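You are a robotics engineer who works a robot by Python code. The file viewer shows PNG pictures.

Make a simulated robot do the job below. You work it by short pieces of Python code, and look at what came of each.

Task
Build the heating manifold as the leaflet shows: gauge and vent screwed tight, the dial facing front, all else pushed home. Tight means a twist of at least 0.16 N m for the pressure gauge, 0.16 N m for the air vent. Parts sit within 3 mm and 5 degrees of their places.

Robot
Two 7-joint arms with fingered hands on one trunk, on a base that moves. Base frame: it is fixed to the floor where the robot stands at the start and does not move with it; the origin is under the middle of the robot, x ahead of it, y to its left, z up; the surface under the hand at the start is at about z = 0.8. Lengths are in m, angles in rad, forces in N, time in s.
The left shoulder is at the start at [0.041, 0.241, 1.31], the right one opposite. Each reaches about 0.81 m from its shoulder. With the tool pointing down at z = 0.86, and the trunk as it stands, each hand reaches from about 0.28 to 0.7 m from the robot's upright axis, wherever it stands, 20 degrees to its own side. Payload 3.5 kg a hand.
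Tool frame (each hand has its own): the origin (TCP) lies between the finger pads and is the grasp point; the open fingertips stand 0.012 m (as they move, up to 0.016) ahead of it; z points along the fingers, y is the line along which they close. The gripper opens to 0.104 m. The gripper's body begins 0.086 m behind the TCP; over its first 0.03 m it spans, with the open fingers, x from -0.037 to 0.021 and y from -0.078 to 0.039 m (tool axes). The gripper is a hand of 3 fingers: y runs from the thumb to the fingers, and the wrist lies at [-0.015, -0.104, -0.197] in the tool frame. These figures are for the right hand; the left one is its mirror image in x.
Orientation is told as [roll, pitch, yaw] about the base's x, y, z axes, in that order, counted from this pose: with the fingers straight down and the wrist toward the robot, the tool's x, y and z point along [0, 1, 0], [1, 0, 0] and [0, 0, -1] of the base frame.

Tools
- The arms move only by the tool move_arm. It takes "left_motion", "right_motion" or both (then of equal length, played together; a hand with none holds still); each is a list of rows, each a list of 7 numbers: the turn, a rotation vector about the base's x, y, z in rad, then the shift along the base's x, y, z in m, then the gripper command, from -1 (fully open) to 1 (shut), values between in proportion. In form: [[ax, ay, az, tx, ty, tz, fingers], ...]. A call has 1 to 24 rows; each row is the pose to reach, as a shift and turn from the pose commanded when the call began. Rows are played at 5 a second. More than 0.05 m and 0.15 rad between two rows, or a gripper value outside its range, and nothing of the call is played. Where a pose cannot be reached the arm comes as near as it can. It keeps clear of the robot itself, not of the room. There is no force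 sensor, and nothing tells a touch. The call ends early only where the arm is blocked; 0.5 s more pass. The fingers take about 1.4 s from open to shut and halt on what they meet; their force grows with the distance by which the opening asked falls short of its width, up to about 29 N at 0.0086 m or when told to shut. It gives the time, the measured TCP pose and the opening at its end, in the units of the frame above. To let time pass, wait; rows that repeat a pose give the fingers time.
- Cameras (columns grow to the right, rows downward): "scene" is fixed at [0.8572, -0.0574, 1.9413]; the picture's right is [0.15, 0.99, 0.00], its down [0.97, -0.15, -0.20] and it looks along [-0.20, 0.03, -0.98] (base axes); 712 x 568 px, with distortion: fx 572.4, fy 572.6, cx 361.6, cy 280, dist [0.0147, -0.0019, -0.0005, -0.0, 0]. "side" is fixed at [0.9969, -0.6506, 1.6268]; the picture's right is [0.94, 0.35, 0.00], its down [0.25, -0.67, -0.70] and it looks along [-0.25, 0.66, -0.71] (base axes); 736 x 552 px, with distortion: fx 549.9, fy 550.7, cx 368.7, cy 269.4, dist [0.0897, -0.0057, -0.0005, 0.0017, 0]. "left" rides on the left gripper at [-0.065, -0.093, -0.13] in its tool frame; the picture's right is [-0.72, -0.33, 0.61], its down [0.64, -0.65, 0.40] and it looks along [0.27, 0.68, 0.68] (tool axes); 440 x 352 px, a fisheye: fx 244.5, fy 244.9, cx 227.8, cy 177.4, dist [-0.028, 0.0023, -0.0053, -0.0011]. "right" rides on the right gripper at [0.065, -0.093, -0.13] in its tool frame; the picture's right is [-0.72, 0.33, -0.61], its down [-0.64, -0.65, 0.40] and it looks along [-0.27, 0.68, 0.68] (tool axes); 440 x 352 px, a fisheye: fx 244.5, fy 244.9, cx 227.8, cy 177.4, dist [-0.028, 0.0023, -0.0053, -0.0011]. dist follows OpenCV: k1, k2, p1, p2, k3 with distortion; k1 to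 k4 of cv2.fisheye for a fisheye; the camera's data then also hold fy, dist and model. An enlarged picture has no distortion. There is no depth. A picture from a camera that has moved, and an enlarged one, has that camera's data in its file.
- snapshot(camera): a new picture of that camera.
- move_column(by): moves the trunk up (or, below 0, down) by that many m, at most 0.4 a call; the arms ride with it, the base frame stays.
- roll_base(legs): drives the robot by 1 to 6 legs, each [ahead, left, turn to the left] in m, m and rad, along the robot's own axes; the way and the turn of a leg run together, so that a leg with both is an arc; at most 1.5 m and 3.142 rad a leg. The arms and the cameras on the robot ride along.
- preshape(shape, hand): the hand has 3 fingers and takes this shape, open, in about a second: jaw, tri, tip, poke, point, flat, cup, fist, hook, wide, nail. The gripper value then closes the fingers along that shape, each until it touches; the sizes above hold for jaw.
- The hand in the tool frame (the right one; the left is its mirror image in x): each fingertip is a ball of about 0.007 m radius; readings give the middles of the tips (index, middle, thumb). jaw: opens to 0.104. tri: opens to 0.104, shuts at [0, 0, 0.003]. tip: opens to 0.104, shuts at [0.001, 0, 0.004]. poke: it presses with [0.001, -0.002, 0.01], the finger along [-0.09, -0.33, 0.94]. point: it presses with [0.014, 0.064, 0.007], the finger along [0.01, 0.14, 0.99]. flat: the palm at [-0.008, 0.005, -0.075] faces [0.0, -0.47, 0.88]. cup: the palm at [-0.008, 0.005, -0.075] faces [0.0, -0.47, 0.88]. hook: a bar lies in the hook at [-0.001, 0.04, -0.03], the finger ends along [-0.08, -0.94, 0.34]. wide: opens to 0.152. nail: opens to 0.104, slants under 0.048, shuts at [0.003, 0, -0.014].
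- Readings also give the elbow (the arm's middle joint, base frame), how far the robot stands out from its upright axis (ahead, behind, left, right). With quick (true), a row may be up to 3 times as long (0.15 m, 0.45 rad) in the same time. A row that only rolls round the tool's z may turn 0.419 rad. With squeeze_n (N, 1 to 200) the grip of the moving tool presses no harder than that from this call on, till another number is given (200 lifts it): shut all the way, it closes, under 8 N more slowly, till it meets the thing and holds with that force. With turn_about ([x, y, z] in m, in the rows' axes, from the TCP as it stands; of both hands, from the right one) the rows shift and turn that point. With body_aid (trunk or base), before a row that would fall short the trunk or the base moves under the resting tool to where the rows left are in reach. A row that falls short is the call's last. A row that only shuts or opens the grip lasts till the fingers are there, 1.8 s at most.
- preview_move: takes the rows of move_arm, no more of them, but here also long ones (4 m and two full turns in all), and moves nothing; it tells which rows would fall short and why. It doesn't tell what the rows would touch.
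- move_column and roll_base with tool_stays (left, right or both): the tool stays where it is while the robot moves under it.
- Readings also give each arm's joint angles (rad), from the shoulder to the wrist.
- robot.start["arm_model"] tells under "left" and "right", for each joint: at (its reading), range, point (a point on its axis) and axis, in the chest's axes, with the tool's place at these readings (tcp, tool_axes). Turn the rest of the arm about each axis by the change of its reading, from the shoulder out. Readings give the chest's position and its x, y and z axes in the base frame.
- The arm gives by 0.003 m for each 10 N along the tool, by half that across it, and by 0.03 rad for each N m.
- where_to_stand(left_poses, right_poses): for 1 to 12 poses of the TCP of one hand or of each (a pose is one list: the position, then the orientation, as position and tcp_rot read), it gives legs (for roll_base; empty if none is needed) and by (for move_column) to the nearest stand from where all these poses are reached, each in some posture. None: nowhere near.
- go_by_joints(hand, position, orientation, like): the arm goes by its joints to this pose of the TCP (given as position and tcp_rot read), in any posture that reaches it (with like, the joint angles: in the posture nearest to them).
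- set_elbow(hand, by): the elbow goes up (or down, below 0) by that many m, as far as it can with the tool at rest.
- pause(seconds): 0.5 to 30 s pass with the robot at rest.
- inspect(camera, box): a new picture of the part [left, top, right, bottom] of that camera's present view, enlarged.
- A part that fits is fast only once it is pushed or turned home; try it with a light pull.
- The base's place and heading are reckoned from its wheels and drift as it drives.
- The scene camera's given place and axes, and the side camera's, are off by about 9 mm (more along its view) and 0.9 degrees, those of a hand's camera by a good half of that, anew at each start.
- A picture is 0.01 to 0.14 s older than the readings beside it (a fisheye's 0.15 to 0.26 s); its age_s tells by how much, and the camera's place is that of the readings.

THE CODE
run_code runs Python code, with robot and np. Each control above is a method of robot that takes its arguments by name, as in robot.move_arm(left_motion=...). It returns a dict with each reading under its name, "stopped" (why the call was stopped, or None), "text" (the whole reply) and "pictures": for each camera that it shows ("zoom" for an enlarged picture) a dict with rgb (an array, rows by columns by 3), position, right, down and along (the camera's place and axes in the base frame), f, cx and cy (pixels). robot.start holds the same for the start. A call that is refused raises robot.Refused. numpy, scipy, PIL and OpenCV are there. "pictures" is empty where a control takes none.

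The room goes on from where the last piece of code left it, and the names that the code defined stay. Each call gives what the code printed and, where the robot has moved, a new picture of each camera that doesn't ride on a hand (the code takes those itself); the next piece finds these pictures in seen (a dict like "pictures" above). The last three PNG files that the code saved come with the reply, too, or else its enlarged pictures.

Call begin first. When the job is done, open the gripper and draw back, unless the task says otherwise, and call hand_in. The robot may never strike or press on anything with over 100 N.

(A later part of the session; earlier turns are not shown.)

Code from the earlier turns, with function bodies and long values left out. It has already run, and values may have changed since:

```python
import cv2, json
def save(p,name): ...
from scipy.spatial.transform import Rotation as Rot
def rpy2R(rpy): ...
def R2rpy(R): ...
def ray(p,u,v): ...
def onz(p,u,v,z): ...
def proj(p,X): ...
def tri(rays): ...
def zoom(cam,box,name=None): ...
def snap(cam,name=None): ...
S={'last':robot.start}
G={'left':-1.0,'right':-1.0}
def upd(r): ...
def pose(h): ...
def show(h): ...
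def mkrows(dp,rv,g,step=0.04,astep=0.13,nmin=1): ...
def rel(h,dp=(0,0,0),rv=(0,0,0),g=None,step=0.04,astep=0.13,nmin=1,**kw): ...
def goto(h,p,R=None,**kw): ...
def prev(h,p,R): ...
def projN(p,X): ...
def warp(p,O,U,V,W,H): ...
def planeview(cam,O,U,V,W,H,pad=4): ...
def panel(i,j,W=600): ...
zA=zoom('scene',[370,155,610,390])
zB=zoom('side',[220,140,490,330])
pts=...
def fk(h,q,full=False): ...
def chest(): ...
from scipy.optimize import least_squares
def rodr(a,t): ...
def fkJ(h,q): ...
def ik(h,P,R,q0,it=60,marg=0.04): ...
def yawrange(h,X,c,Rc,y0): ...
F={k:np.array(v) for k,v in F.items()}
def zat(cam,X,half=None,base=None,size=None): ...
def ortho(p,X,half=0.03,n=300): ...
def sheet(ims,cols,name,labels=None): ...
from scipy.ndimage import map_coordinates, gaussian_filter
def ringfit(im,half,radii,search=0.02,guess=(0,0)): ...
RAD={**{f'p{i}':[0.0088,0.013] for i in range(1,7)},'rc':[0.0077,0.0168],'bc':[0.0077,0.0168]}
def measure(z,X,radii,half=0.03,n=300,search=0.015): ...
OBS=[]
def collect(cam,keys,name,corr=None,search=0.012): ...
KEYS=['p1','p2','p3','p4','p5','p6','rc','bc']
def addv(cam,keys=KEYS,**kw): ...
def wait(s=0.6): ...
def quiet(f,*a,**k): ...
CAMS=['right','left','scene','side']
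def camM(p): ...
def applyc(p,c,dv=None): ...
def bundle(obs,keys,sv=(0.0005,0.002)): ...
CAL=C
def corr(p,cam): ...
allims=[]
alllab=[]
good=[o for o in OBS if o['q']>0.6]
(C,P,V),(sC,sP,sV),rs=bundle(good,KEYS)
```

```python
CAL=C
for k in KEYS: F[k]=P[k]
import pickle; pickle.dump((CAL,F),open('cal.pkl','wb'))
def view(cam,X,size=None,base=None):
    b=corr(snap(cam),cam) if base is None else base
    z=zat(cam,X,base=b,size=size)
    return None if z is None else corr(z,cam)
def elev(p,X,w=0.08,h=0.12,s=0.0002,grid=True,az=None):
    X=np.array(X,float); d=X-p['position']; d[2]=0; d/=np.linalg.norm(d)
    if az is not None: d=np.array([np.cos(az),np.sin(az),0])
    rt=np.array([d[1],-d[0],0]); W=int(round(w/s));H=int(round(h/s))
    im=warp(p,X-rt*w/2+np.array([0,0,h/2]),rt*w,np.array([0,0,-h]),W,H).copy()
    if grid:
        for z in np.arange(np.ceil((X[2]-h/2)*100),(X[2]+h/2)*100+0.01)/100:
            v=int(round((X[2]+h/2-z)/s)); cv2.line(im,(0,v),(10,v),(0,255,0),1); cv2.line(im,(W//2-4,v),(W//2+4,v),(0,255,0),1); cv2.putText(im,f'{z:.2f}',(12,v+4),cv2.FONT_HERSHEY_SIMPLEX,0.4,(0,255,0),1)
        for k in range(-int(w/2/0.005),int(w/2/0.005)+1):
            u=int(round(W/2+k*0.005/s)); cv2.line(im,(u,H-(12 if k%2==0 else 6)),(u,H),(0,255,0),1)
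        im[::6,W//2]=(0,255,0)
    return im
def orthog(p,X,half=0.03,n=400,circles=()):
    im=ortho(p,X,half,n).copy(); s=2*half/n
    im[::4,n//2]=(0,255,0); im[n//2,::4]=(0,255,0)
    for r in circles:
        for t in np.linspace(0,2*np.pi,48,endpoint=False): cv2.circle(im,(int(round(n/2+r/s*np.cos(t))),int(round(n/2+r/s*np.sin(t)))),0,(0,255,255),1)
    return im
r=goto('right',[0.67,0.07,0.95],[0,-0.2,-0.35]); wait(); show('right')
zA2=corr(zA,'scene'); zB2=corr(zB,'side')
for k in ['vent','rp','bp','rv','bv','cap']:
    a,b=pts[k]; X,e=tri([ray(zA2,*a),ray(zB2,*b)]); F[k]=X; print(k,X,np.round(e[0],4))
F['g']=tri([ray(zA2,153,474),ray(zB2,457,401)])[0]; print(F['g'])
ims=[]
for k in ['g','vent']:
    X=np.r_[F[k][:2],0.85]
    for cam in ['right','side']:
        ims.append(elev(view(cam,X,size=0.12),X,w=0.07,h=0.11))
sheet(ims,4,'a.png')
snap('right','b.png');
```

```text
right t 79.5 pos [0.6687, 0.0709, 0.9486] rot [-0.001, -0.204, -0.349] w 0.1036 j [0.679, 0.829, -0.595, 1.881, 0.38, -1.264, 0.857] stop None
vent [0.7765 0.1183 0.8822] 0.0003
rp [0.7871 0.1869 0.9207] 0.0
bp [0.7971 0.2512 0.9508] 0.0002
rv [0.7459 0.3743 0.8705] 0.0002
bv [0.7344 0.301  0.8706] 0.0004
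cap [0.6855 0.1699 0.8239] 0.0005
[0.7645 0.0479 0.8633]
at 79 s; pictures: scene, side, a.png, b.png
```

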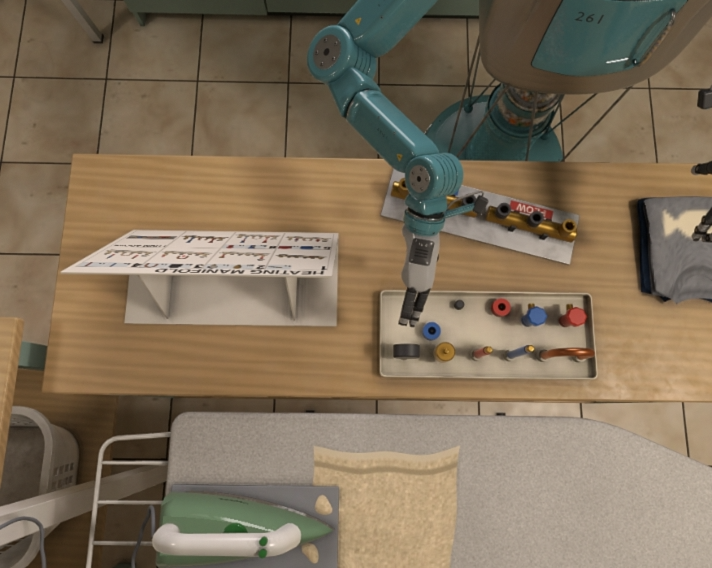

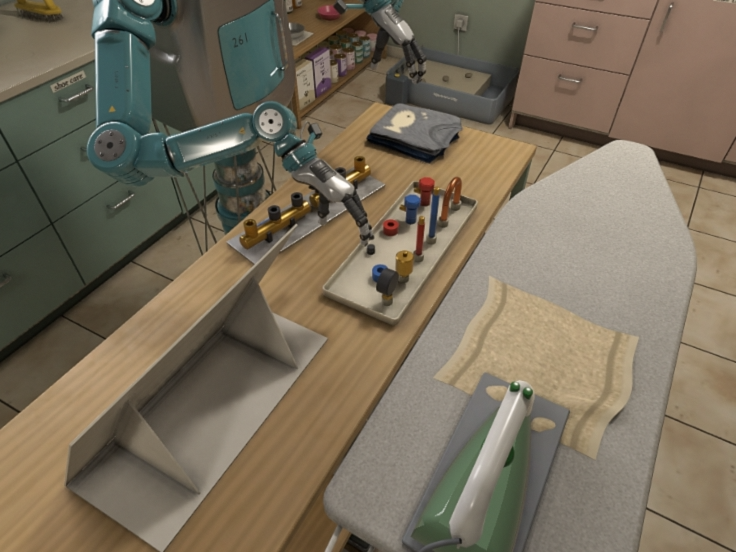

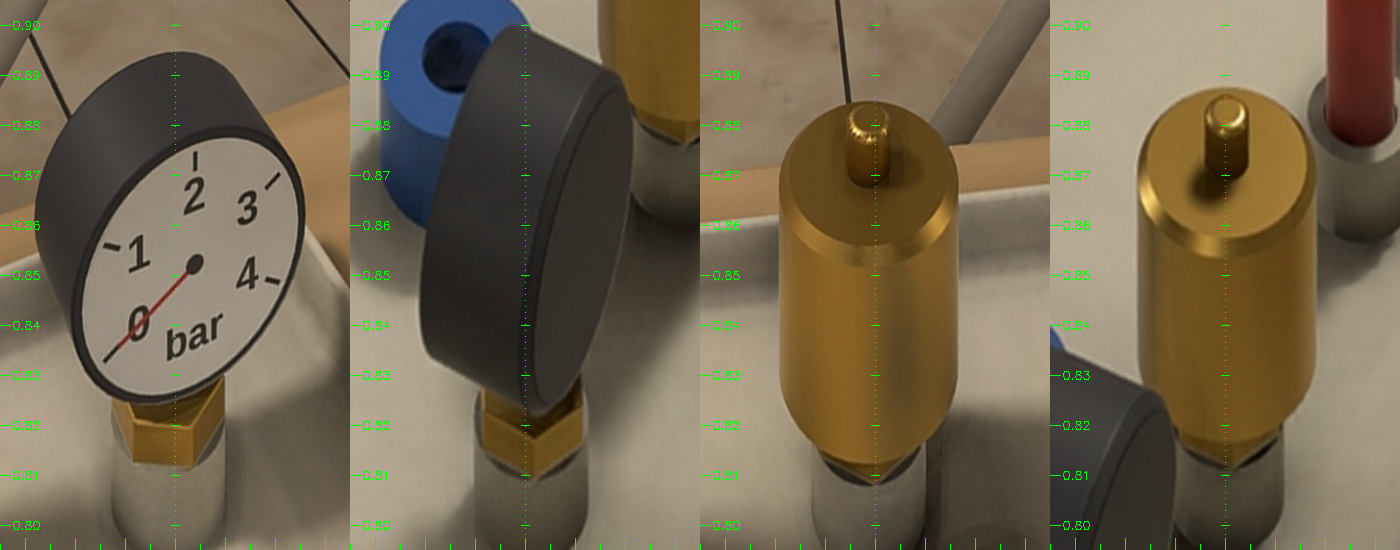

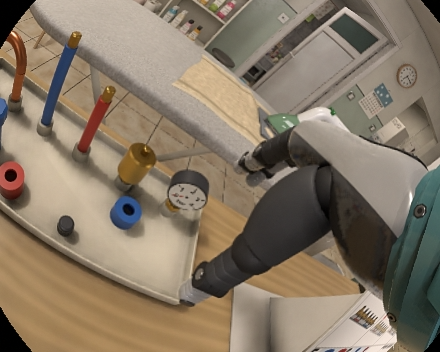

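```python
def samples(model,T,campos):
    # T=(pos,R); returns part-frame points and tangents
    pos,R=T; c=R.T@(campos-pos); Ps=[];Ts=[]
    for m in model:
        if m[0]=='cyl':
            _,z0,z1,r=m[:4]; o=np.array(m[4] if len(m)>4 else (0,0)); d=c[:2]-o; L=np.linalg.norm(d); a0=np.arctan2(d[1],d[0]); da=np.arccos(r/L)
            for s in(-1,1):
                for z in np.linspace(z0,z1,max(3,int(abs(z1-z0)/0.001))):
                    Ps.append([o[0]+r*np.cos(a0+s*da),o[1]+r*np.sin(a0+s*da),z]);Ts.append([0,0,1])
        elif m[0]=='rim':
            _,z,r,wh=m[:4]; o=np.array(m[4] if len(m)>4 else (0,0)); d=c[:2]-o; a0=np.arctan2(d[1],d[0])
            n=max(10,int(np.pi*r/0.001))
            aa={'near':np.linspace(-1.35,1.35,n),'far':np.linspace(np.pi-1.35,np.pi+1.35,n),'all':np.linspace(0,2*np.pi,2*n,endpoint=False)}[wh]+a0
            for a in aa: Ps.append([o[0]+r*np.cos(a),o[1]+r*np.sin(a),z]);Ts.append([-np.sin(a),np.cos(a),0])
        elif m[0]=='circ':
            _,cc,nn,r=m[:4]; cc=np.array(cc,float);nn=np.array(nn,float)
            if (c-cc)@nn<0.1*np.linalg.norm(c-cc): continue
            e1=np.array([0,0,1.]);e1=e1-nn*(e1@nn);e1/=np.linalg.norm(e1);e2=np.cross(nn,e1)
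            for a in np.linspace(0,2*np.pi,int(2*np.pi*r/0.0015),endpoint=False):
                Ps.append(cc+r*(np.cos(a)*e1+np.sin(a)*e2));Ts.append(-np.sin(a)*e1+np.cos(a)*e2)
        elif m[0]=='line':
            a,b=np.array(m[1],float),np.array(m[2],float)
            for t in np.linspace(0,1,max(3,int(np.linalg.norm(b-a)/0.001))): Ps.append(a+t*(b-a));Ts.append((b-a)/np.linalg.norm(b-a))
    return np.array(Ps,float).reshape(-1,3),np.array(Ts,float).reshape(-1,3)
def grads(p):
    if 'gx' not in p:
        f=np.stack([gaussian_filter(np.sqrt(np.asarray(p['rgb'])[...,c].astype(float)+5),1.0) for c in range(3)],-1)
        p['gy'],p['gx']=np.gradient(f,axis=0),np.gradient(f,axis=1)
    return p['gx'],p['gy']
def fitpose(model,pos,R,views,wins=(0.002,0.001,0.0006,0.0004),sig=(0.003,0.003,0.003,0.05,0.05,0.05),verbose=True):
    pos0=np.array(pos,float);R0_=np.array(R,float); x=np.zeros(6); sig=np.array(sig)
    def TT(x): return pos0+x[:3],Rot.from_rotvec(x[3:]).as_matrix()@R0_
    for w in wins:
        D=[]
        for vi,p in enumerate(views):
            mdl=model[vi] if isinstance(model,dict) else model
            T=TT(x); Ps,Ts=samples(mdl,T,p['position'])
            if len(Ps)==0: continue
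            X=Ps@T[1].T+T[0]; uv=projN(p,X); t=projN(p,X+1e-4*Ts@T[1].T)-uv; t/=np.linalg.norm(t,axis=1)[:,None]; n=np.c_[-t[:,1],t[:,0]]
            mpp=np.linalg.norm(T[0]-p['position'])/p['f']; wp=max(w/mpp,2.0); d=np.linspace(-wp,wp,41)
            gx,gy=grads(p); U=uv[:,0:1]+d[None]*n[:,0:1];Vv=uv[:,1:2]+d[None]*n[:,1:2]
            gn=0;gt=0
            for k in range(3):
                a=map_coordinates(gx[...,k],[Vv,U],order=1);b=map_coordinates(gy[...,k],[Vv,U],order=1)
                gn=gn+(a*n[:,0:1]+b*n[:,1:2])**2; gt=gt+(a*t[:,0:1]+b*t[:,1:2])**2
            g=np.sqrt(gn)-np.sqrt(gt); k=g.argmax(1); gm=g.max(1); ok=(k>0)&(k<40)&(gm>0.08)
            D.append((p,Ps[ok],(uv+d[k][:,None]*n)[ok],n[ok],np.minimum(gm[ok],0.4)/0.4,mpp,len(Ps)))
        def res(x,split=False):
            T=TT(x); o=[((projN(p,Ps@T[1].T+T[0])-e)*n).sum(1)*mpp/0.00015*(1 if split else np.sqrt(wt)) for p,Ps,e,n,wt,mpp,_ in D]
            return o if split else np.r_[np.concatenate(o),x/sig*2]
        o=least_squares(res,x,loss='cauchy',f_scale=max(1.0,w/0.0006),x_scale=sig); x=o.x
    if verbose: print('inliers',[f'{(np.abs(r)<2).sum()}/{d[-1]}' for r,d in zip(res(x,True),D)],'dx',x)
    return TT(x)
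def overlay(p,model,T,size=0.08,n=400,ctr=None,extra=()):
    c=projN(p,T[0] if ctr is None else np.array(ctr)); hp=size/2/np.linalg.norm(T[0]-p['position'])*p['f']; s=n/(2*hp)
    # upright crop
    up=projN(p,(T[0] if ctr is None else np.array(ctr))+np.array([0,0,0.001]))-c; a=np.arctan2(up[0],-up[1])
    Rm=np.array([[np.cos(a),np.sin(a)],[-np.sin(a),np.cos(a)]])*s; A=np.c_[Rm,n/2-Rm@c]
    im=cv2.warpAffine(np.asarray(p['rgb']).astype(np.uint8),A,(n,n),flags=cv2.INTER_CUBIC)
    for (mdl,TT_),col in zip([(model,T)]+list(extra),[(0,255,0),(0,255,255),(255,0,255),(255,255,0)]):
        Ps,_=samples(mdl,TT_,p['position'])
        if len(Ps)==0: continue
        for u in projN(p,Ps@TT_[1].T+TT_[0])@Rm.T+A[:,2]:
            u=np.round(u).astype(int)
            if 0<=u[0]<n-1 and 0<=u[1]<n-1: im[u[1],u[0]]=col; im[u[1]+1,u[0]]=col; im[u[1],u[0]+1]=col
    return im
def Rz(a): return Rot.from_euler('z',a).as_matrix()
def fixview(cam,keys,verbose=True):
    b=corr(snap(cam),cam); ob=[]
    for k in keys:
        z=view(cam,F[k],base=b)
        if z is None: continue
        X,im,o=measure(z,F[k],RAD[k],search=0.003)
        if X is not None and o['q']>0.55: ob.append((z,projN(z,X),F[k],k))
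    def res(x): return np.r_[np.concatenate([(projN(applyc(z,np.zeros(6),x),X)-uv)/z['f']*np.linalg.norm(X-z['position'])/0.00007 for z,uv,X,_ in ob]),x[:3]/0.0005,x[3:]/0.0012]
    x=least_squares(res,np.zeros(6),x_scale=0.001).x if ob else np.zeros(6)
    if verbose: print(cam,'fix',[o[3] for o in ob],x*1000,'res',np.abs(res(x)[:-6]).max()*0.07 if ob else None)
    return x
def fview(cam,X,size,dv=None):
    z=view(cam,X,size=size)
    return z if dv is None or z is None else applyc(z,np.zeros(6),dv)
dv=fixview('right',['bc','rc'])
VENT=[('cyl',-0.034,-0.004,0.0177),('rim',0,0.0157,'all'),('cyl',0.002,0.010,0.0044),('rim',0.012,0.003,'all')]
X=np.r_[F['vent'][:2],0.870]
vs=[fview('right',X,0.09,dv),fview('side',X,0.09),fview('scene',X,0.09)]
Tv=fitpose(VENT,X,np.eye(3),vs,sig=(.003,.003,.003,.001,.001,.001)); print(Tv[0])
ims=[overlay(p,VENT,Tv) for p in vs]
GAUGE=[('circ',(-0.011,0,0),(-1,0,0),0.0225),('circ',(0.011,0,0),(1,0,0),0.0235),('line',(-0.009,0.025,0),(0.009,0.025,0)),('line',(-0.009,-0.025,0),(0.009,-0.025,0))]
X=np.r_[F['g'][:2]+[0.001,0],0.861]
vg=[fview('right',X,0.09,dv),fview('side',X,0.09),fview('scene',X,0.09)]
Tg=fitpose(GAUGE[:2],X,Rz(-0.159),vg,wins=(.003,.002,.001,.0006),sig=(.003,.003,.003,.001,.001,.05)); print(Tg[0],Rot.from_matrix(Tg[1]).as_rotvec())
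ims+=[overlay(p,GAUGE,Tg) for p in vg]
sheet(ims,3,'a.png')
```

```text
right fix ['bc', 'rc'] [-0.6609 -0.3871  1.3326 -0.4418 -0.1826 -0.7931] res 0.04843184366399451
inliers ['124/194', '110/194', '102/194'] dx [ 0.0001  0.0006  0.0024  0.      0.     -0.    ]
[0.7766 0.1189 0.8724]
inliers ['55/94', '56/98'] dx [ 0.0006 -0.0003 -0.0004  0.      0.0226  0.0194]
[0.766  0.0476 0.8606] [-0.0018  0.0226 -0.1396]
at 79 s; pictures: a.png
```

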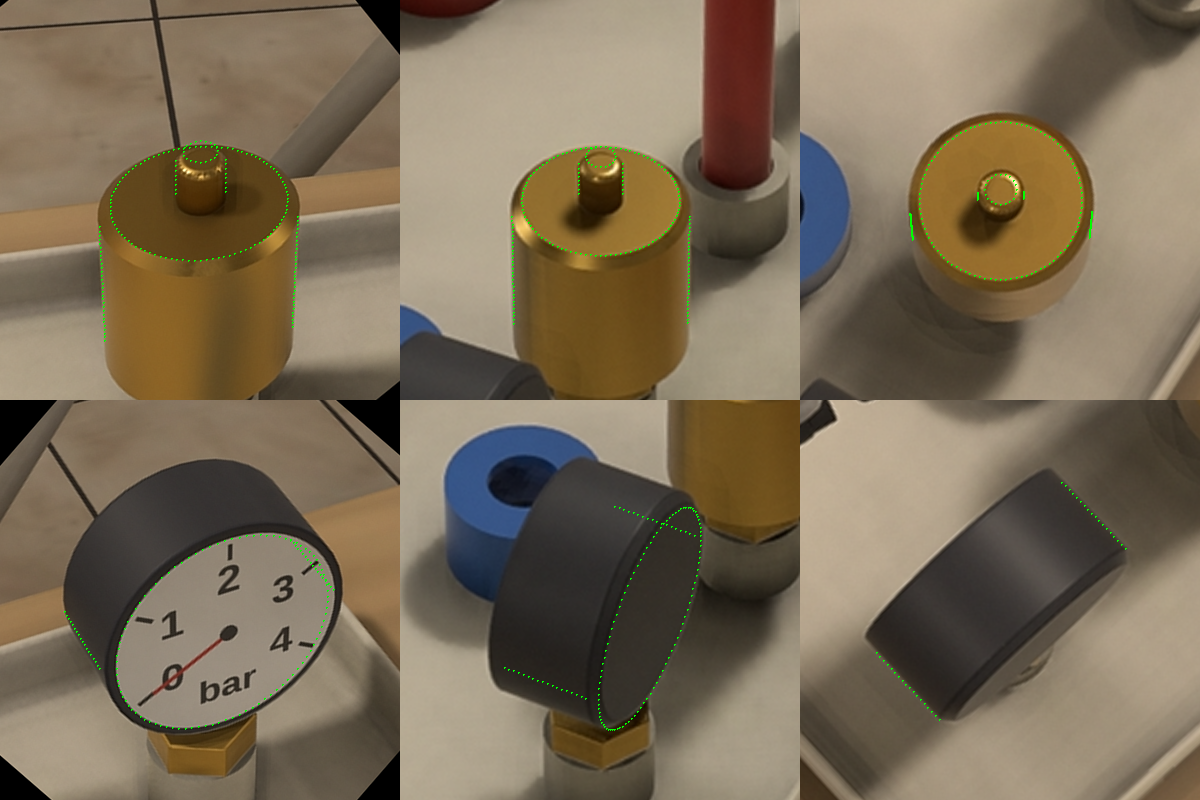

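```python
F['vent']=Tv[0]; F['g']=np.array([0.766,0.0477,0.8606])
def gw(w): return float(np.clip(1-2*w/0.104,-1,1))
def err(h,p,R):
    p0,Rc=pose(h); R=np.array(R); R=rpy2R(R) if R.shape==(3,) else R
    return np.array(p)-p0,Rot.from_matrix(R@Rc.T).as_rotvec()
def fine(h,p,R,tol=0.0007,atol=0.004,n=2,**kw):
    goto(h,p,R,**kw); wait(0.5)
    for i in range(n):
        dp,rv=err(h,p,R)
        if np.linalg.norm(dp)<tol and np.linalg.norm(rv)<atol: break
        rel(h,dp,rv); wait(0.5)
    show(h)
print(prev('right',[0.766,0.0477,0.866],[0,0,-0.159]))
goto('right',[0.72,0.06,0.95],[0,0,-0.159],g=gw(0.06))
fine('right',[0.766,0.0477,0.92],[0,0,-0.159])
fine('right',[0.766,0.0477,0.867],[0,0,-0.159],step=0.015)
print(S['last']['right_fingertips'],S['last']['right_elbow'])
X=F['g']
ims=[overlay(fview(c,X,0.12),GAUGE,Tg,size=0.12,n=500) for c in ['right','side','scene']]
sheet(ims,3,'a.png')
```

```text
every row is in reach
right fingertips at the last pose, as now bent (base frame): [[0.825, 0.044, 0.863], [0.823, 0.027, 0.862], [0.708, 0.057, 0.864]]
right t 84.0 pos [0.7651, 0.0477, 0.9193] rot [-0.004, 0.002, -0.161] w 0.0602 j [1.056, 0.557, -0.686, 1.093, 0.702, -1.107, 0.269] stop None
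right t 87.7 pos [0.7661, 0.0477, 0.8668] rot [0.003, -0.005, -0.156] w 0.0602 j [0.998, 0.511, -0.689, 0.981, 0.684, -0.963, 0.23] stop None
[[0.0061, 0.0373, 0.004], [-0.0107, 0.0371, 0.0042], [0.0002, -0.0376, 0.0028]] [0.3792, 0.0626, 1.073]
at 88 s; pictures: scene, side, a.png
```

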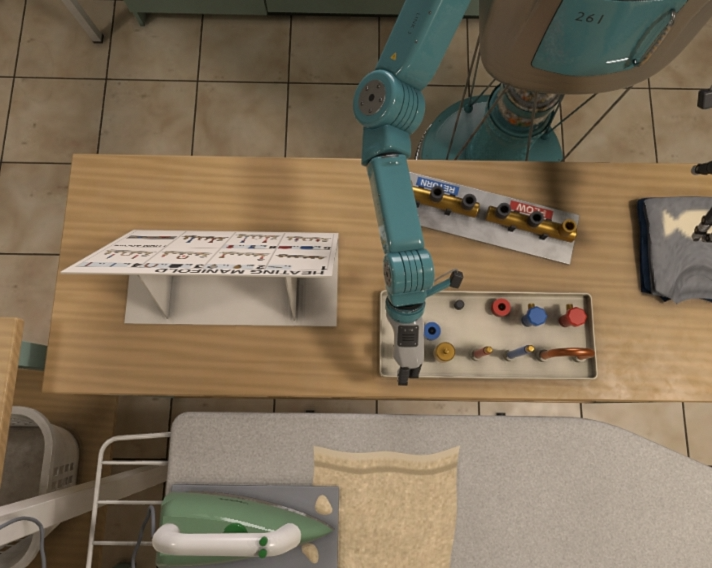

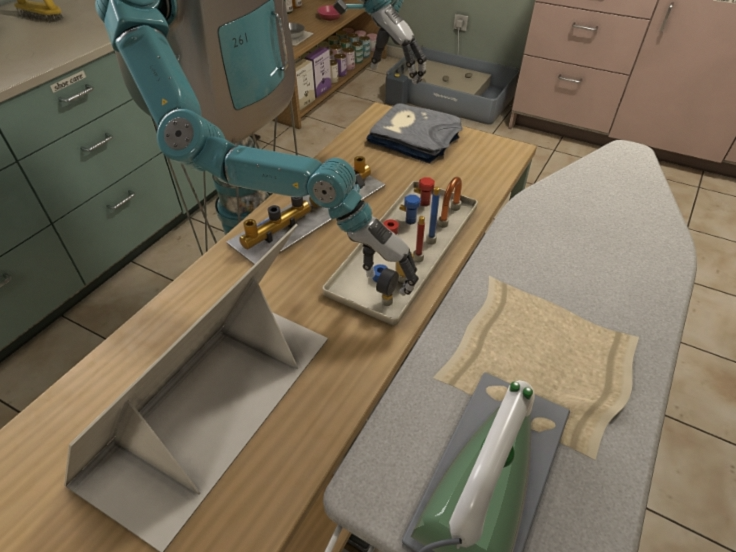

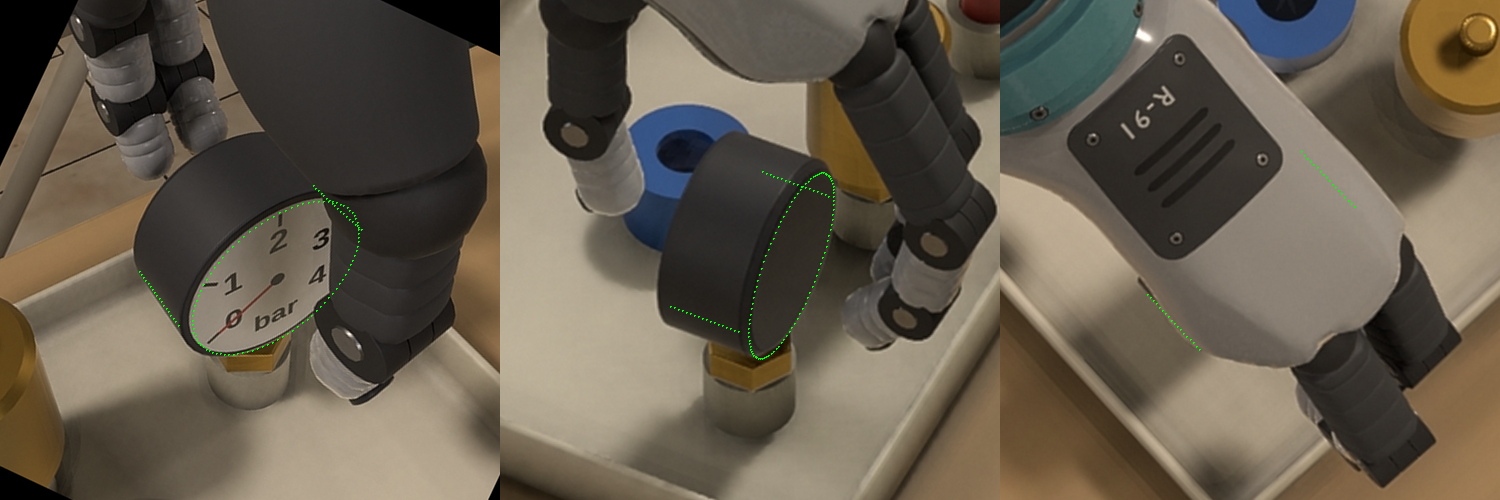

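```python
def grip(h,g,n=1,**kw):
    G[h]=g
    r=upd(robot.move_arm(**{h+'_motion':[[0,0,0,0,0,0,float(g)]]*n},**kw)); return r
def tips(h): 
    print('tips',S['last'][h+'_fingertips'],'w',S['last'][h+'_grip_width'])
grip('right',gw(0.032)); tips('right')
grip('right',1.0,2,squeeze_n=8); tips('right')
grip('right',1.0,2,squeeze_n=200); wait(); tips('right'); show('right')
ims=[overlay(fview(c,X,0.10),GAUGE,Tg,size=0.10,n=500) for c in ['right','side']]
rel('right',[0,0,0.05],step=0.008); wait(); show('right'); tips('right')
X2=X+[0,0,0.035]
ims+=[overlay(fview(c,X2,0.10),GAUGE,(Tg[0]+[0,0,0.05],Tg[1]),size=0.10,n=500,ctr=X2) for c in ['right','side']]
sheet(ims,2,'a.png')
```

```text
tips [[0.0063, 0.0226, 0.0035], [-0.0116, 0.0239, 0.0039], [0.0005, -0.0243, 0.0031]] w 0.0295
tips [[0.0061, 0.0167, 0.0043], [-0.0108, 0.0163, 0.0036], [0.0, -0.018, 0.0031]] w 0.0214
tips [[0.0086, 0.0164, 0.0036], [-0.0103, 0.0171, 0.004], [-0.0001, -0.0163, 0.002]] w 0.0174
right t 91.8 pos [0.7656, 0.0477, 0.8669] rot [0.001, -0.005, -0.156] w 0.0174 j [0.998, 0.511, -0.689, 0.981, 0.684, -0.963, 0.23] stop None
right t 94.3 pos [0.7663, 0.0477, 0.9176] rot [0.001, -0.005, -0.156] w 0.0174 j [1.058, 0.567, -0.709, 1.091, 0.719, -1.08, 0.274] stop None
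tips [[0.0086, 0.0164, 0.0036], [-0.0103, 0.0171, 0.004], [0.0005, -0.0161, 0.0031]] w 0.0174
at 94 s; pictures: scene, side, a.png
```

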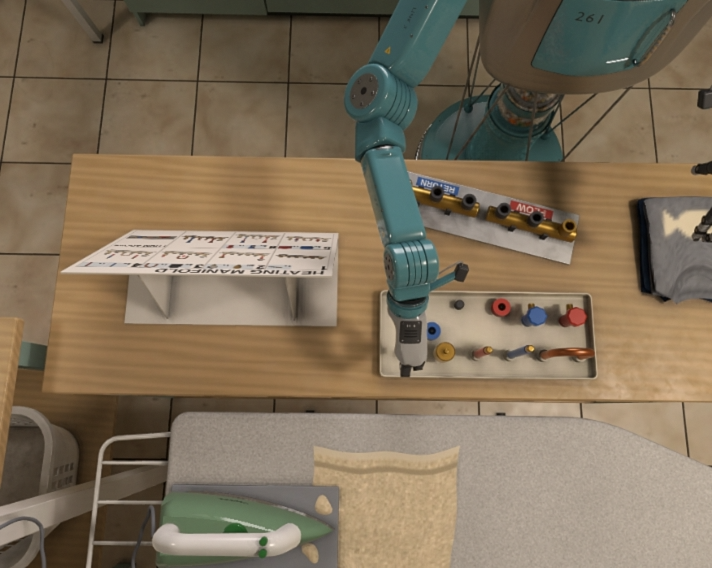

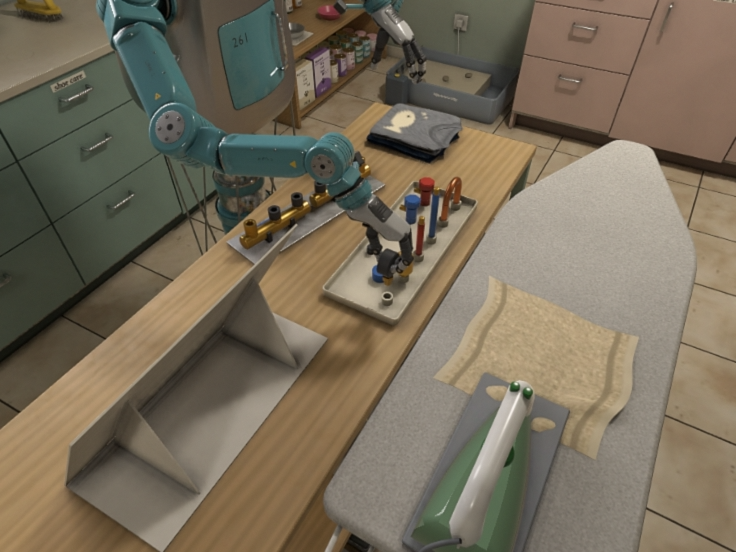

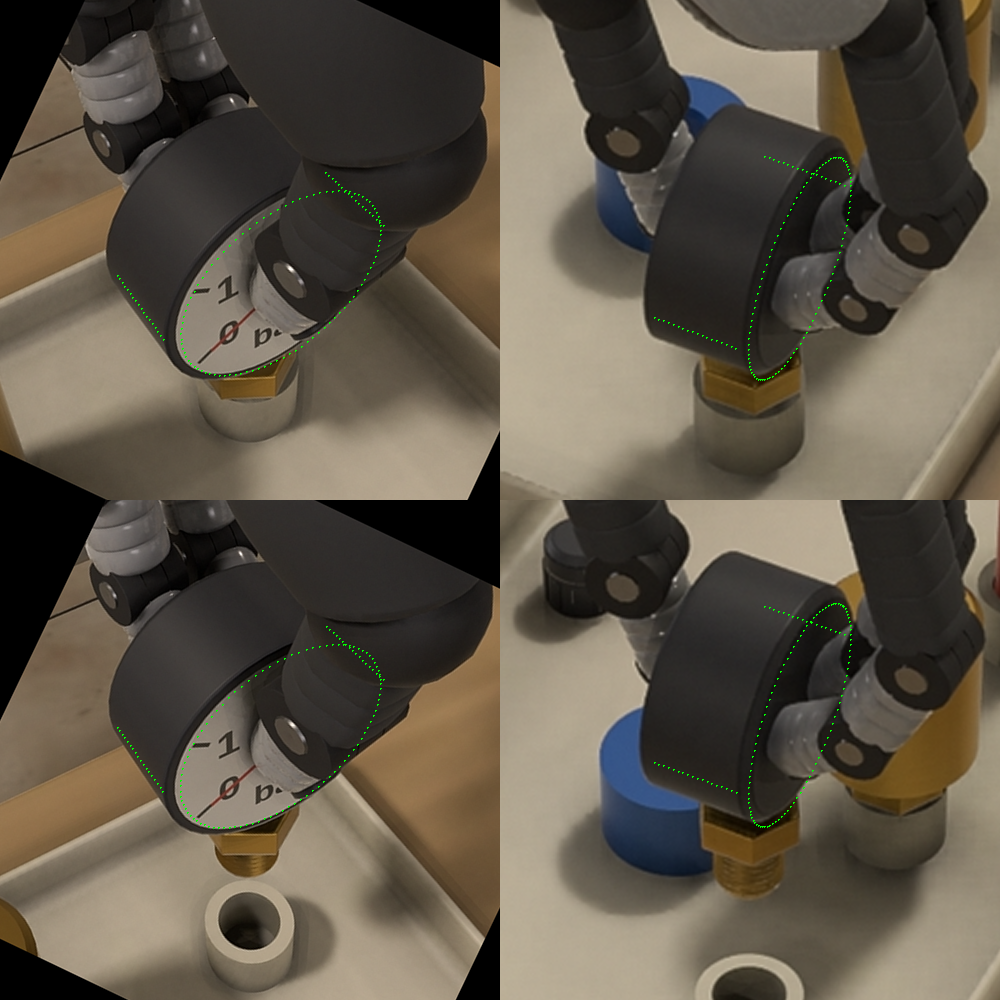

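```python
rel('right',[0,0,0.06])
goto('right',[0.62,0.25,0.98],[0,0,0.2])
def leftcam(cpos,yaw,pitch,roll=0):
    R=rpy2R([roll,pitch,yaw]); return np.array(cpos)-R@np.array([-0.065,-0.093,-0.13]),R
Pl,Rl=leftcam([0.58,0.63,0.99],-1.2,-0.6); print(Pl,prev('left',Pl,Rl))
goto('left',Pl+[0,0,0.05],Rl,g=0.9); goto('left',Pl,Rl); show('left'); print(S['last']['left_elbow'])
goto('right',[*F['p1'][:2],0.96],[0,0,0.6]); wait(); show('right')
for a in (-1.8,2.4):
    n=int(abs(a)/0.12)
    print(robot.preview_move(right_motion=[[0,0,a*(i+1)/n,0,0,-0.03,1] for i in range(n)])['text'])
snap('left','a.png');
```

```text
[0.695  0.5136 0.9352] every row is in reach
left fingertips at the last pose, as now bent (base frame): [[0.707, 0.465, 0.965], [0.723, 0.47, 0.965], [0.677, 0.557, 0.9]]
left t 100.1 pos [0.6931, 0.513, 0.9375] rot [0.003, -0.604, -1.203] w 0.0046 j [0.695, 0.819, -0.82, 1.693, 1.841, -0.524, -0.951] stop None
[0.4182, 0.884, 1.0566]
right t 102.4 pos [0.5691, 0.3994, 0.9605] rot [0.0, -0.005, 0.605] w 0.0161 j [0.895, 0.391, -0.986, 2.107, 0.654, -1.506, 0.513] stop None
every row is in reach
right fingertips at the last pose, as now bent (base frame): [[0.585, 0.39, 0.927], [0.566, 0.381, 0.926], [0.565, 0.417, 0.927]]
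every row is in reach
right fingertips at the last pose, as now bent (base frame): [[0.553, 0.391, 0.927], [0.555, 0.412, 0.926], [0.586, 0.396, 0.927]]
at 102 s; pictures: scene, side, a.png
```

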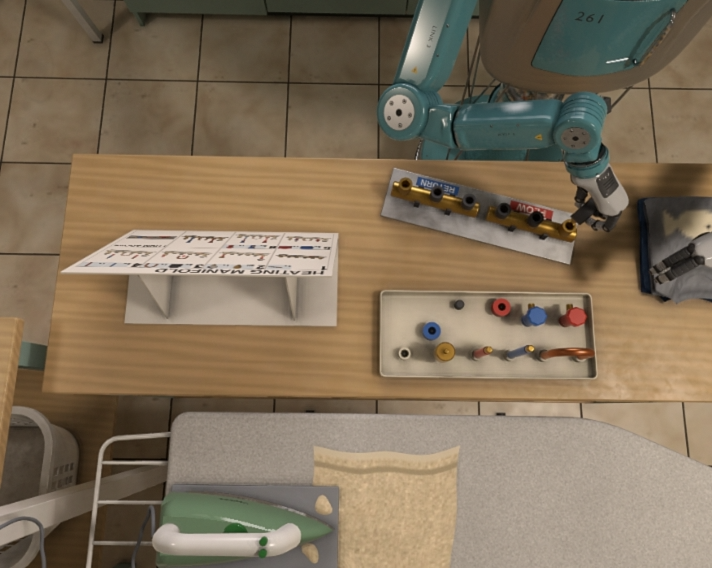

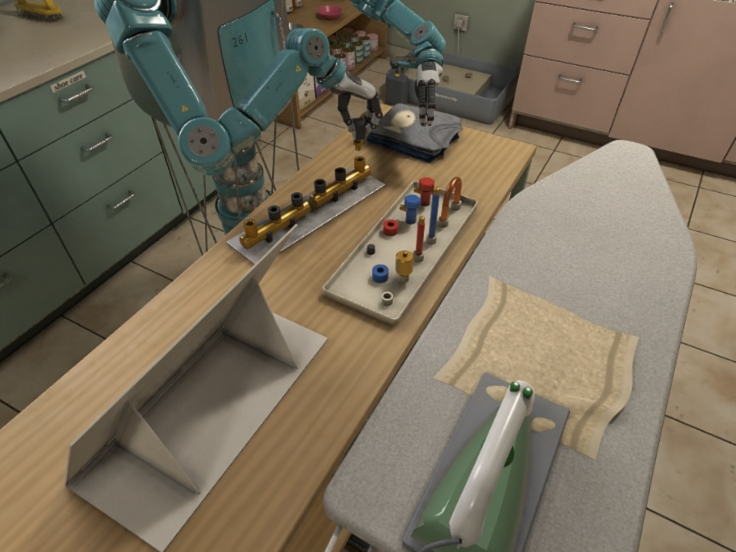

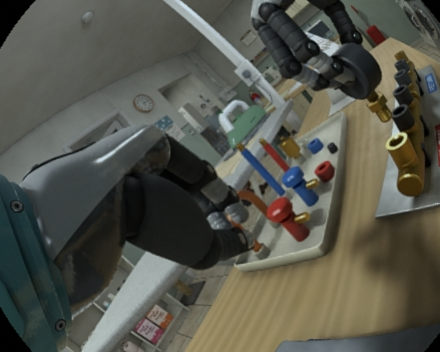

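```python
tips('right')
X=np.r_[F['p1'][:2],0.93]
ims=[overlay(fview(c,X,0.14),[('cyl',-0.06,0.04,0.0001)],(X,np.eye(3)),size=0.14,n=500) for c in ['right','left','side','scene']]
sheet(ims,2,'a.png')
```

```text
tips [[0.0102, 0.0146, 0.0029], [-0.0096, 0.0162, 0.0038], [0.0017, -0.0166, 0.0029]] w 0.0161
at 102 s; pictures: a.png
```

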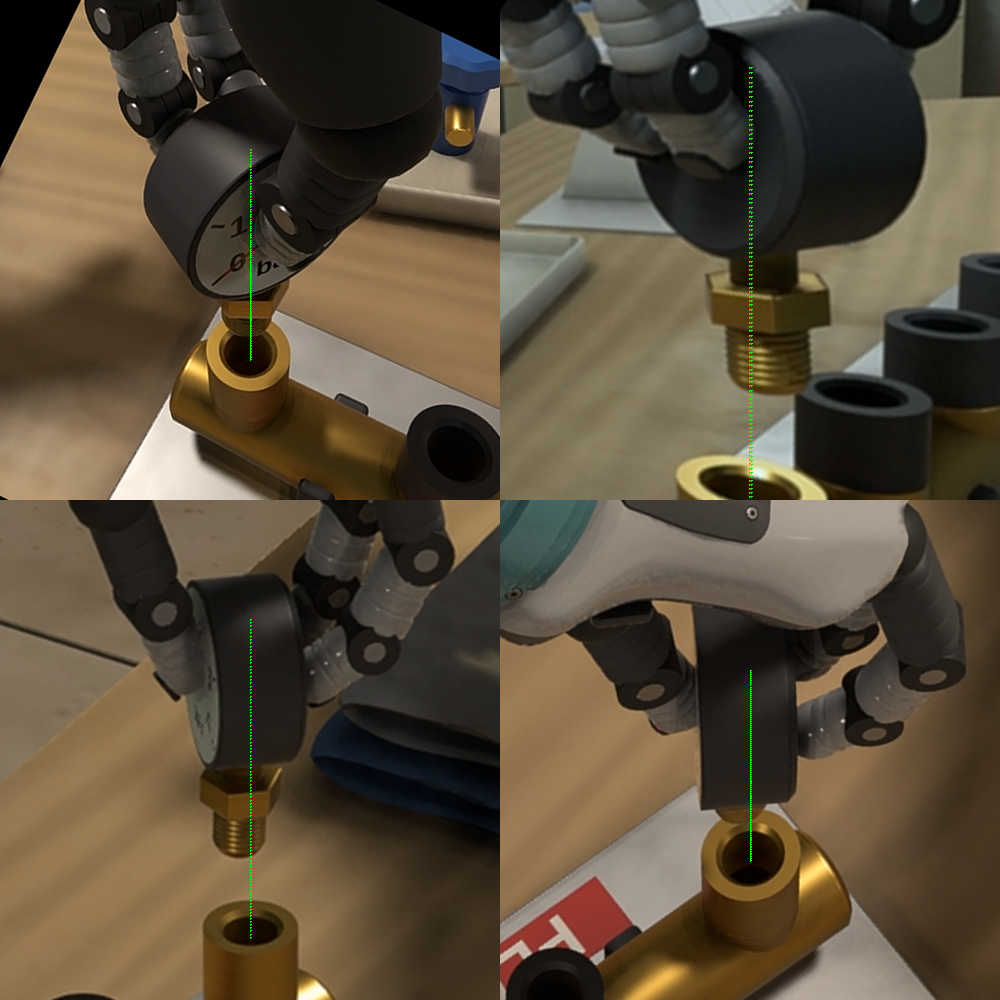

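```python
_samples0=samples
def samples(model,T,campos):
    pos,R=T; c=R.T@(campos-pos); m2=[]
    for m in model:
        if m[0]=='gcyl':
            a,b,r=np.array(m[1],float),np.array(m[2],float),m[3]; ax=(b-a)/np.linalg.norm(b-a); d=c-a; d=d-ax*(d@ax); L=np.linalg.norm(d); e1=d/L; e2=np.cross(ax,e1); da=np.arccos(r/L)
            for s in(-1,1):
                o=r*(np.cos(da)*e1+s*np.sin(da)*e2); m2.append(('line',a+o,b+o))
        else: m2.append(m)
    return _samples0(m2,T,campos)
dvr=fixview('right',['p1','p2','rc']); dvl=fixview('left',['p1','p2','p3','rc'])
X=np.r_[F['p1'][:2],0.93]
vs=[fview('right',X,0.10,dvr),fview('left',X,0.10,dvl),fview('side',X,0.1),fview('scene',X,0.1)]
GAUGE=[('circ',(-0.011,0,0),(-1,0,0),0.0232),('gcyl',(-0.009,0,0),(0.009,0,0),0.025),('cyl',-0.049,-0.043,0.0068),('rim',-0.052,0.006,'near')]
T=fitpose(GAUGE,[0.5675,0.3985,0.9545],Rz(0.6),vs,wins=(.003,.002,.001,.0006),sig=(.003,.003,.003,.05,.05,.05)); print(T[0],Rot.from_matrix(T[1]).as_rotvec())
sheet([overlay(p,GAUGE,T,size=0.09,n=500,ctr=X) for p in vs],2,'a.png')
Xs=T[0]+T[1]@np.array([0,0,-0.04])
sheet([elev(p,Xs,w=0.05,h=0.06,s=0.0001) for p in vs[1:3]],2,'b.png'); print(Xs)
```

```text
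right fix ['p1', 'p2', 'rc'] [-0.3816 -0.6718 -0.8994 -0.3009  0.9466  0.0622] res 0.0536055502544792
left fix ['p1', 'p2', 'p3', 'rc'] [-0.624  -0.1252 -0.4687 -0.6128 -0.3607  1.0659] res 0.0417197409558696
inliers ['83/163', '33/66', '97/163', '5/66'] dx [-0.0005 -0.0006  0.     -0.0624 -0.0142  0.0087]
[0.567  0.3979 0.9545] [-0.0649  0.0049  0.6084]
[0.5676 0.3954 0.9146]
at 102 s; pictures: a.png, b.png
```

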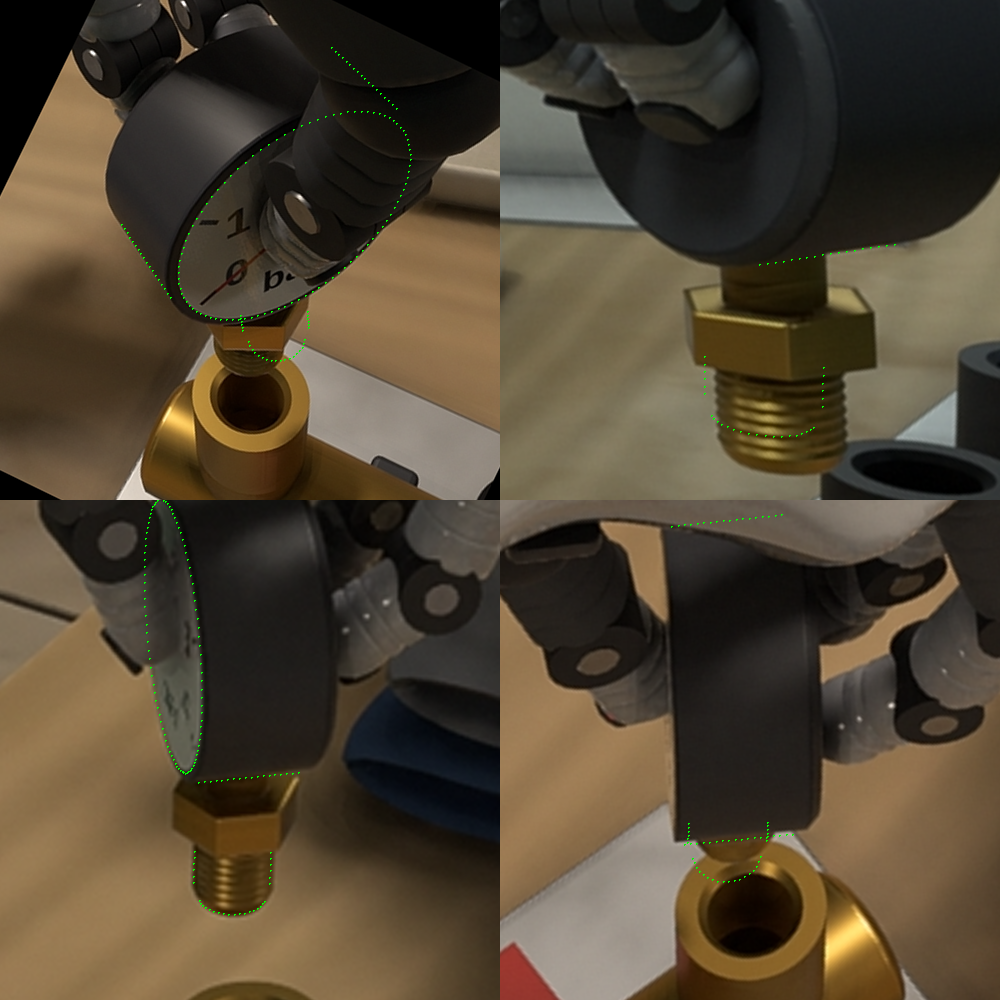

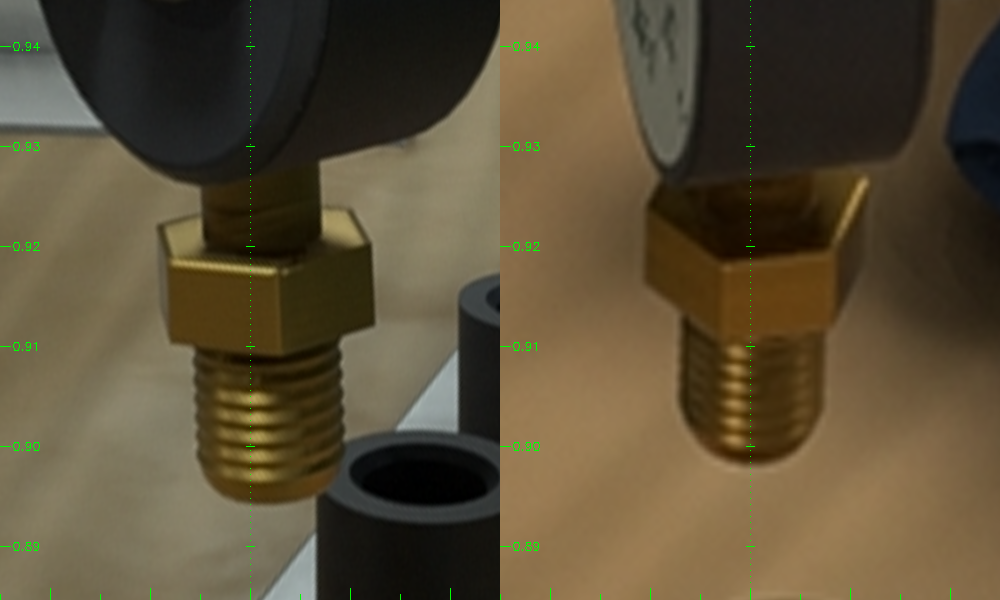

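```python
GAUGE=[('circ',(-0.011,0,0),(-1,0,0),0.0232),('gcyl',(-0.009,0,0),(0.009,0,0),0.025),('cyl',-0.053,-0.046,0.0072),('rim',-0.056,0.0057,'near'),('cyl',-0.031,-0.028,0.006)]
def rotfrom(top,bot,yaw):
    z=np.array(top)-np.array(bot); z/=np.linalg.norm(z); ax=np.cross([0,0,1],z); return Rot.from_rotvec(ax).as_matrix()@Rz(yaw)
T=fitpose(GAUGE,[0.567,0.398,0.9545],rotfrom([0.567,0.398,0.9545],[0.5655,0.3995,0.8985],0.62),vs,wins=(.002,.0015,.001,.0006),sig=(.003,.003,.003,.05,.05,.05))
def rep(T,L): print('org',T[0],'tip',T[0]+T[1]@np.array([0,0,L]),'axis',T[1][:,2],'yaw',round(np.arctan2(T[1][1,0],T[1][0,0]),4))
rep(T,-0.056)
sheet([overlay(p,GAUGE,T,size=0.09,n=500,ctr=X) for p in vs],2,'a.png')
```

```text
inliers ['86/168', '60/71', '91/168', '10/71'] dx [ 0.0002  0.0001  0.      0.0048  0.0024 -0.0137]
org [0.5672 0.3981 0.9545] tip [0.5656 0.3999 0.8986] axis [ 0.0287 -0.0319  0.9991] yaw 0.6064
at 102 s; pictures: a.png
```

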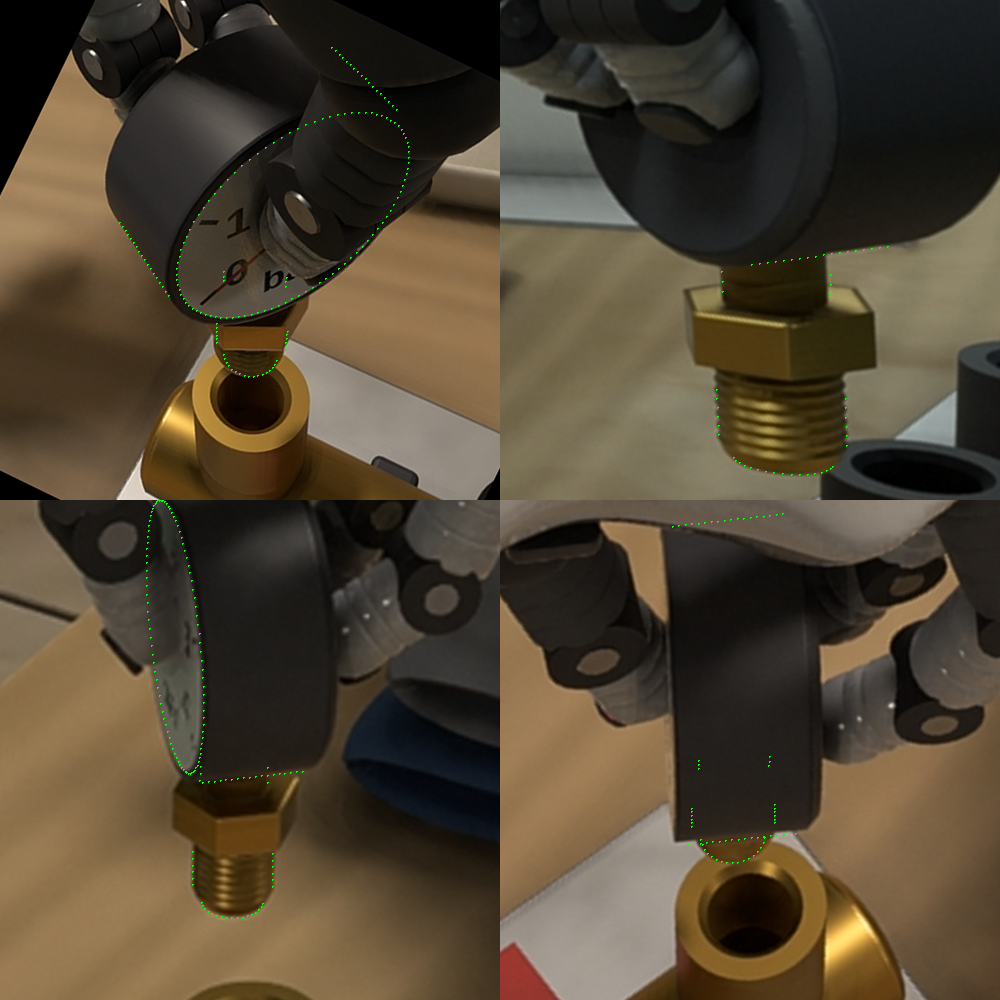

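```python
def yawof(R): return float(np.arctan2(R[1,0],R[0,0]))
def align(h,T,L,tip,dyaw=0.0,**kw):
    p0,_=pose(h); t0=T[0]+T[1]@np.array([0,0,L]); ax=np.cross(T[1][:,2],[0,0,1.]); ax=ax/max(np.linalg.norm(ax),1e-9)*np.arcsin(np.linalg.norm(ax))
    dR=Rz(dyaw)@Rot.from_rotvec(ax).as_matrix(); dp=np.array(tip)+dR@(p0-t0)-p0
    rel(h,dp,Rot.from_matrix(dR).as_rotvec(),**kw)
    return (np.array(tip)+dR@(T[0]-t0),dR@T[1])
def spin(h,a,axis_xy,dz=0.0,astep=0.13,**kw):
    p0,_=pose(h); n=int(np.ceil(abs(a)/astep)); k=int(np.ceil(n/24)); n=int(np.ceil(n/k))
    for j in range(k):
        p0,_=pose(h); ta=[float(axis_xy[0]-p0[0]),float(axis_xy[1]-p0[1]),0.0]
        r=upd(robot.move_arm(**{h+'_motion':[[0,0,a/k*(i+1)/n,0,0,dz/k*(i+1)/n,G[h]] for i in range(n)]},turn_about=ta,**kw))
        if r['stopped'] or 'out of reach' in r['text']: print('!!',r['stopped'],[l for l in r['text'].split('\n') if 'reach' in l or 'block' in l]); break
    return r
grip('right',1.0,2,squeeze_n=18)
P1=F['p1']
T=align('right',T,-0.056,P1+[0,0,0.008],0,step=0.01)
spin('right',2.0,P1); T=(T[0],Rz(2.0)@T[1]); wait(); show('right'); tips('right'); print(S['last']['right_elbow'])
def look(model,T,L,cams=('right','left','side'),keys={'right':['p2','p3','rc'],'left':['p2','p3','rc']},size=0.10,name='a.png',ctr=None,wins=(.002,.001,.0006,.0004),sig=(.003,.003,.003,.05,.05,.05),extra=(),osize=None,n=450):
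    if ctr is None: ctr=T[0]+T[1]@np.array([0,0,L/2])
    vs=[]
    for c in cams:
        dv=fixview(c,keys[c]) if c in keys else None
        v=fview(c,ctr,size,dv)
        if v is not None: vs.append(v)
    T=fitpose(model,T[0],T[1],vs,wins=wins,sig=sig); rep(T,L)
    if name: sheet([overlay(p,model,T,size=osize or size*0.9,n=n,ctr=ctr,extra=extra) for p in vs],3 if len(vs)!=4 else 2,name)
    S['vs']=vs
    return T
PORT=[('rim',0,0.0133,'all')]
T=look(GAUGE,T,-0.056,extra=[(PORT,(P1,np.eye(3)))]); print(P1)
```

```text
right t 108.3 pos [0.5689, 0.4017, 0.9442] rot [-0.043, -0.015, 2.603] w 0.0187 j [1.297, 0.145, -1.246, 1.211, 1.785, -1.74, -1.698] stop None
tips [[0.0068, 0.0167, 0.0027], [-0.0106, 0.0154, 0.004], [-0.0016, -0.0169, 0.0037]] w 0.0187
[0.4555, 0.1653, 1.1229]
right fix ['p2', 'p3'] [-1.0248 -0.1009  0.447   0.0153  1.3888  0.4079] res 0.018575720427832
left fix ['p2', 'p3', 'rc'] [-0.3658  0.029  -0.4864 -0.8968  0.0344  0.3871] res 0.07153133374220919
inliers ['82/168', '39/71', '109/168'] dx [ 0.0006  0.0025  0.0005 -0.0315 -0.0066 -0.0418]
org [0.5698 0.4025 0.9378] tip [0.5701 0.4007 0.8818] axis [-0.0059  0.0316  0.9995] yaw 2.5647
[0.5692 0.4    0.8732]
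at 108 s; pictures: scene, side, a.png
```

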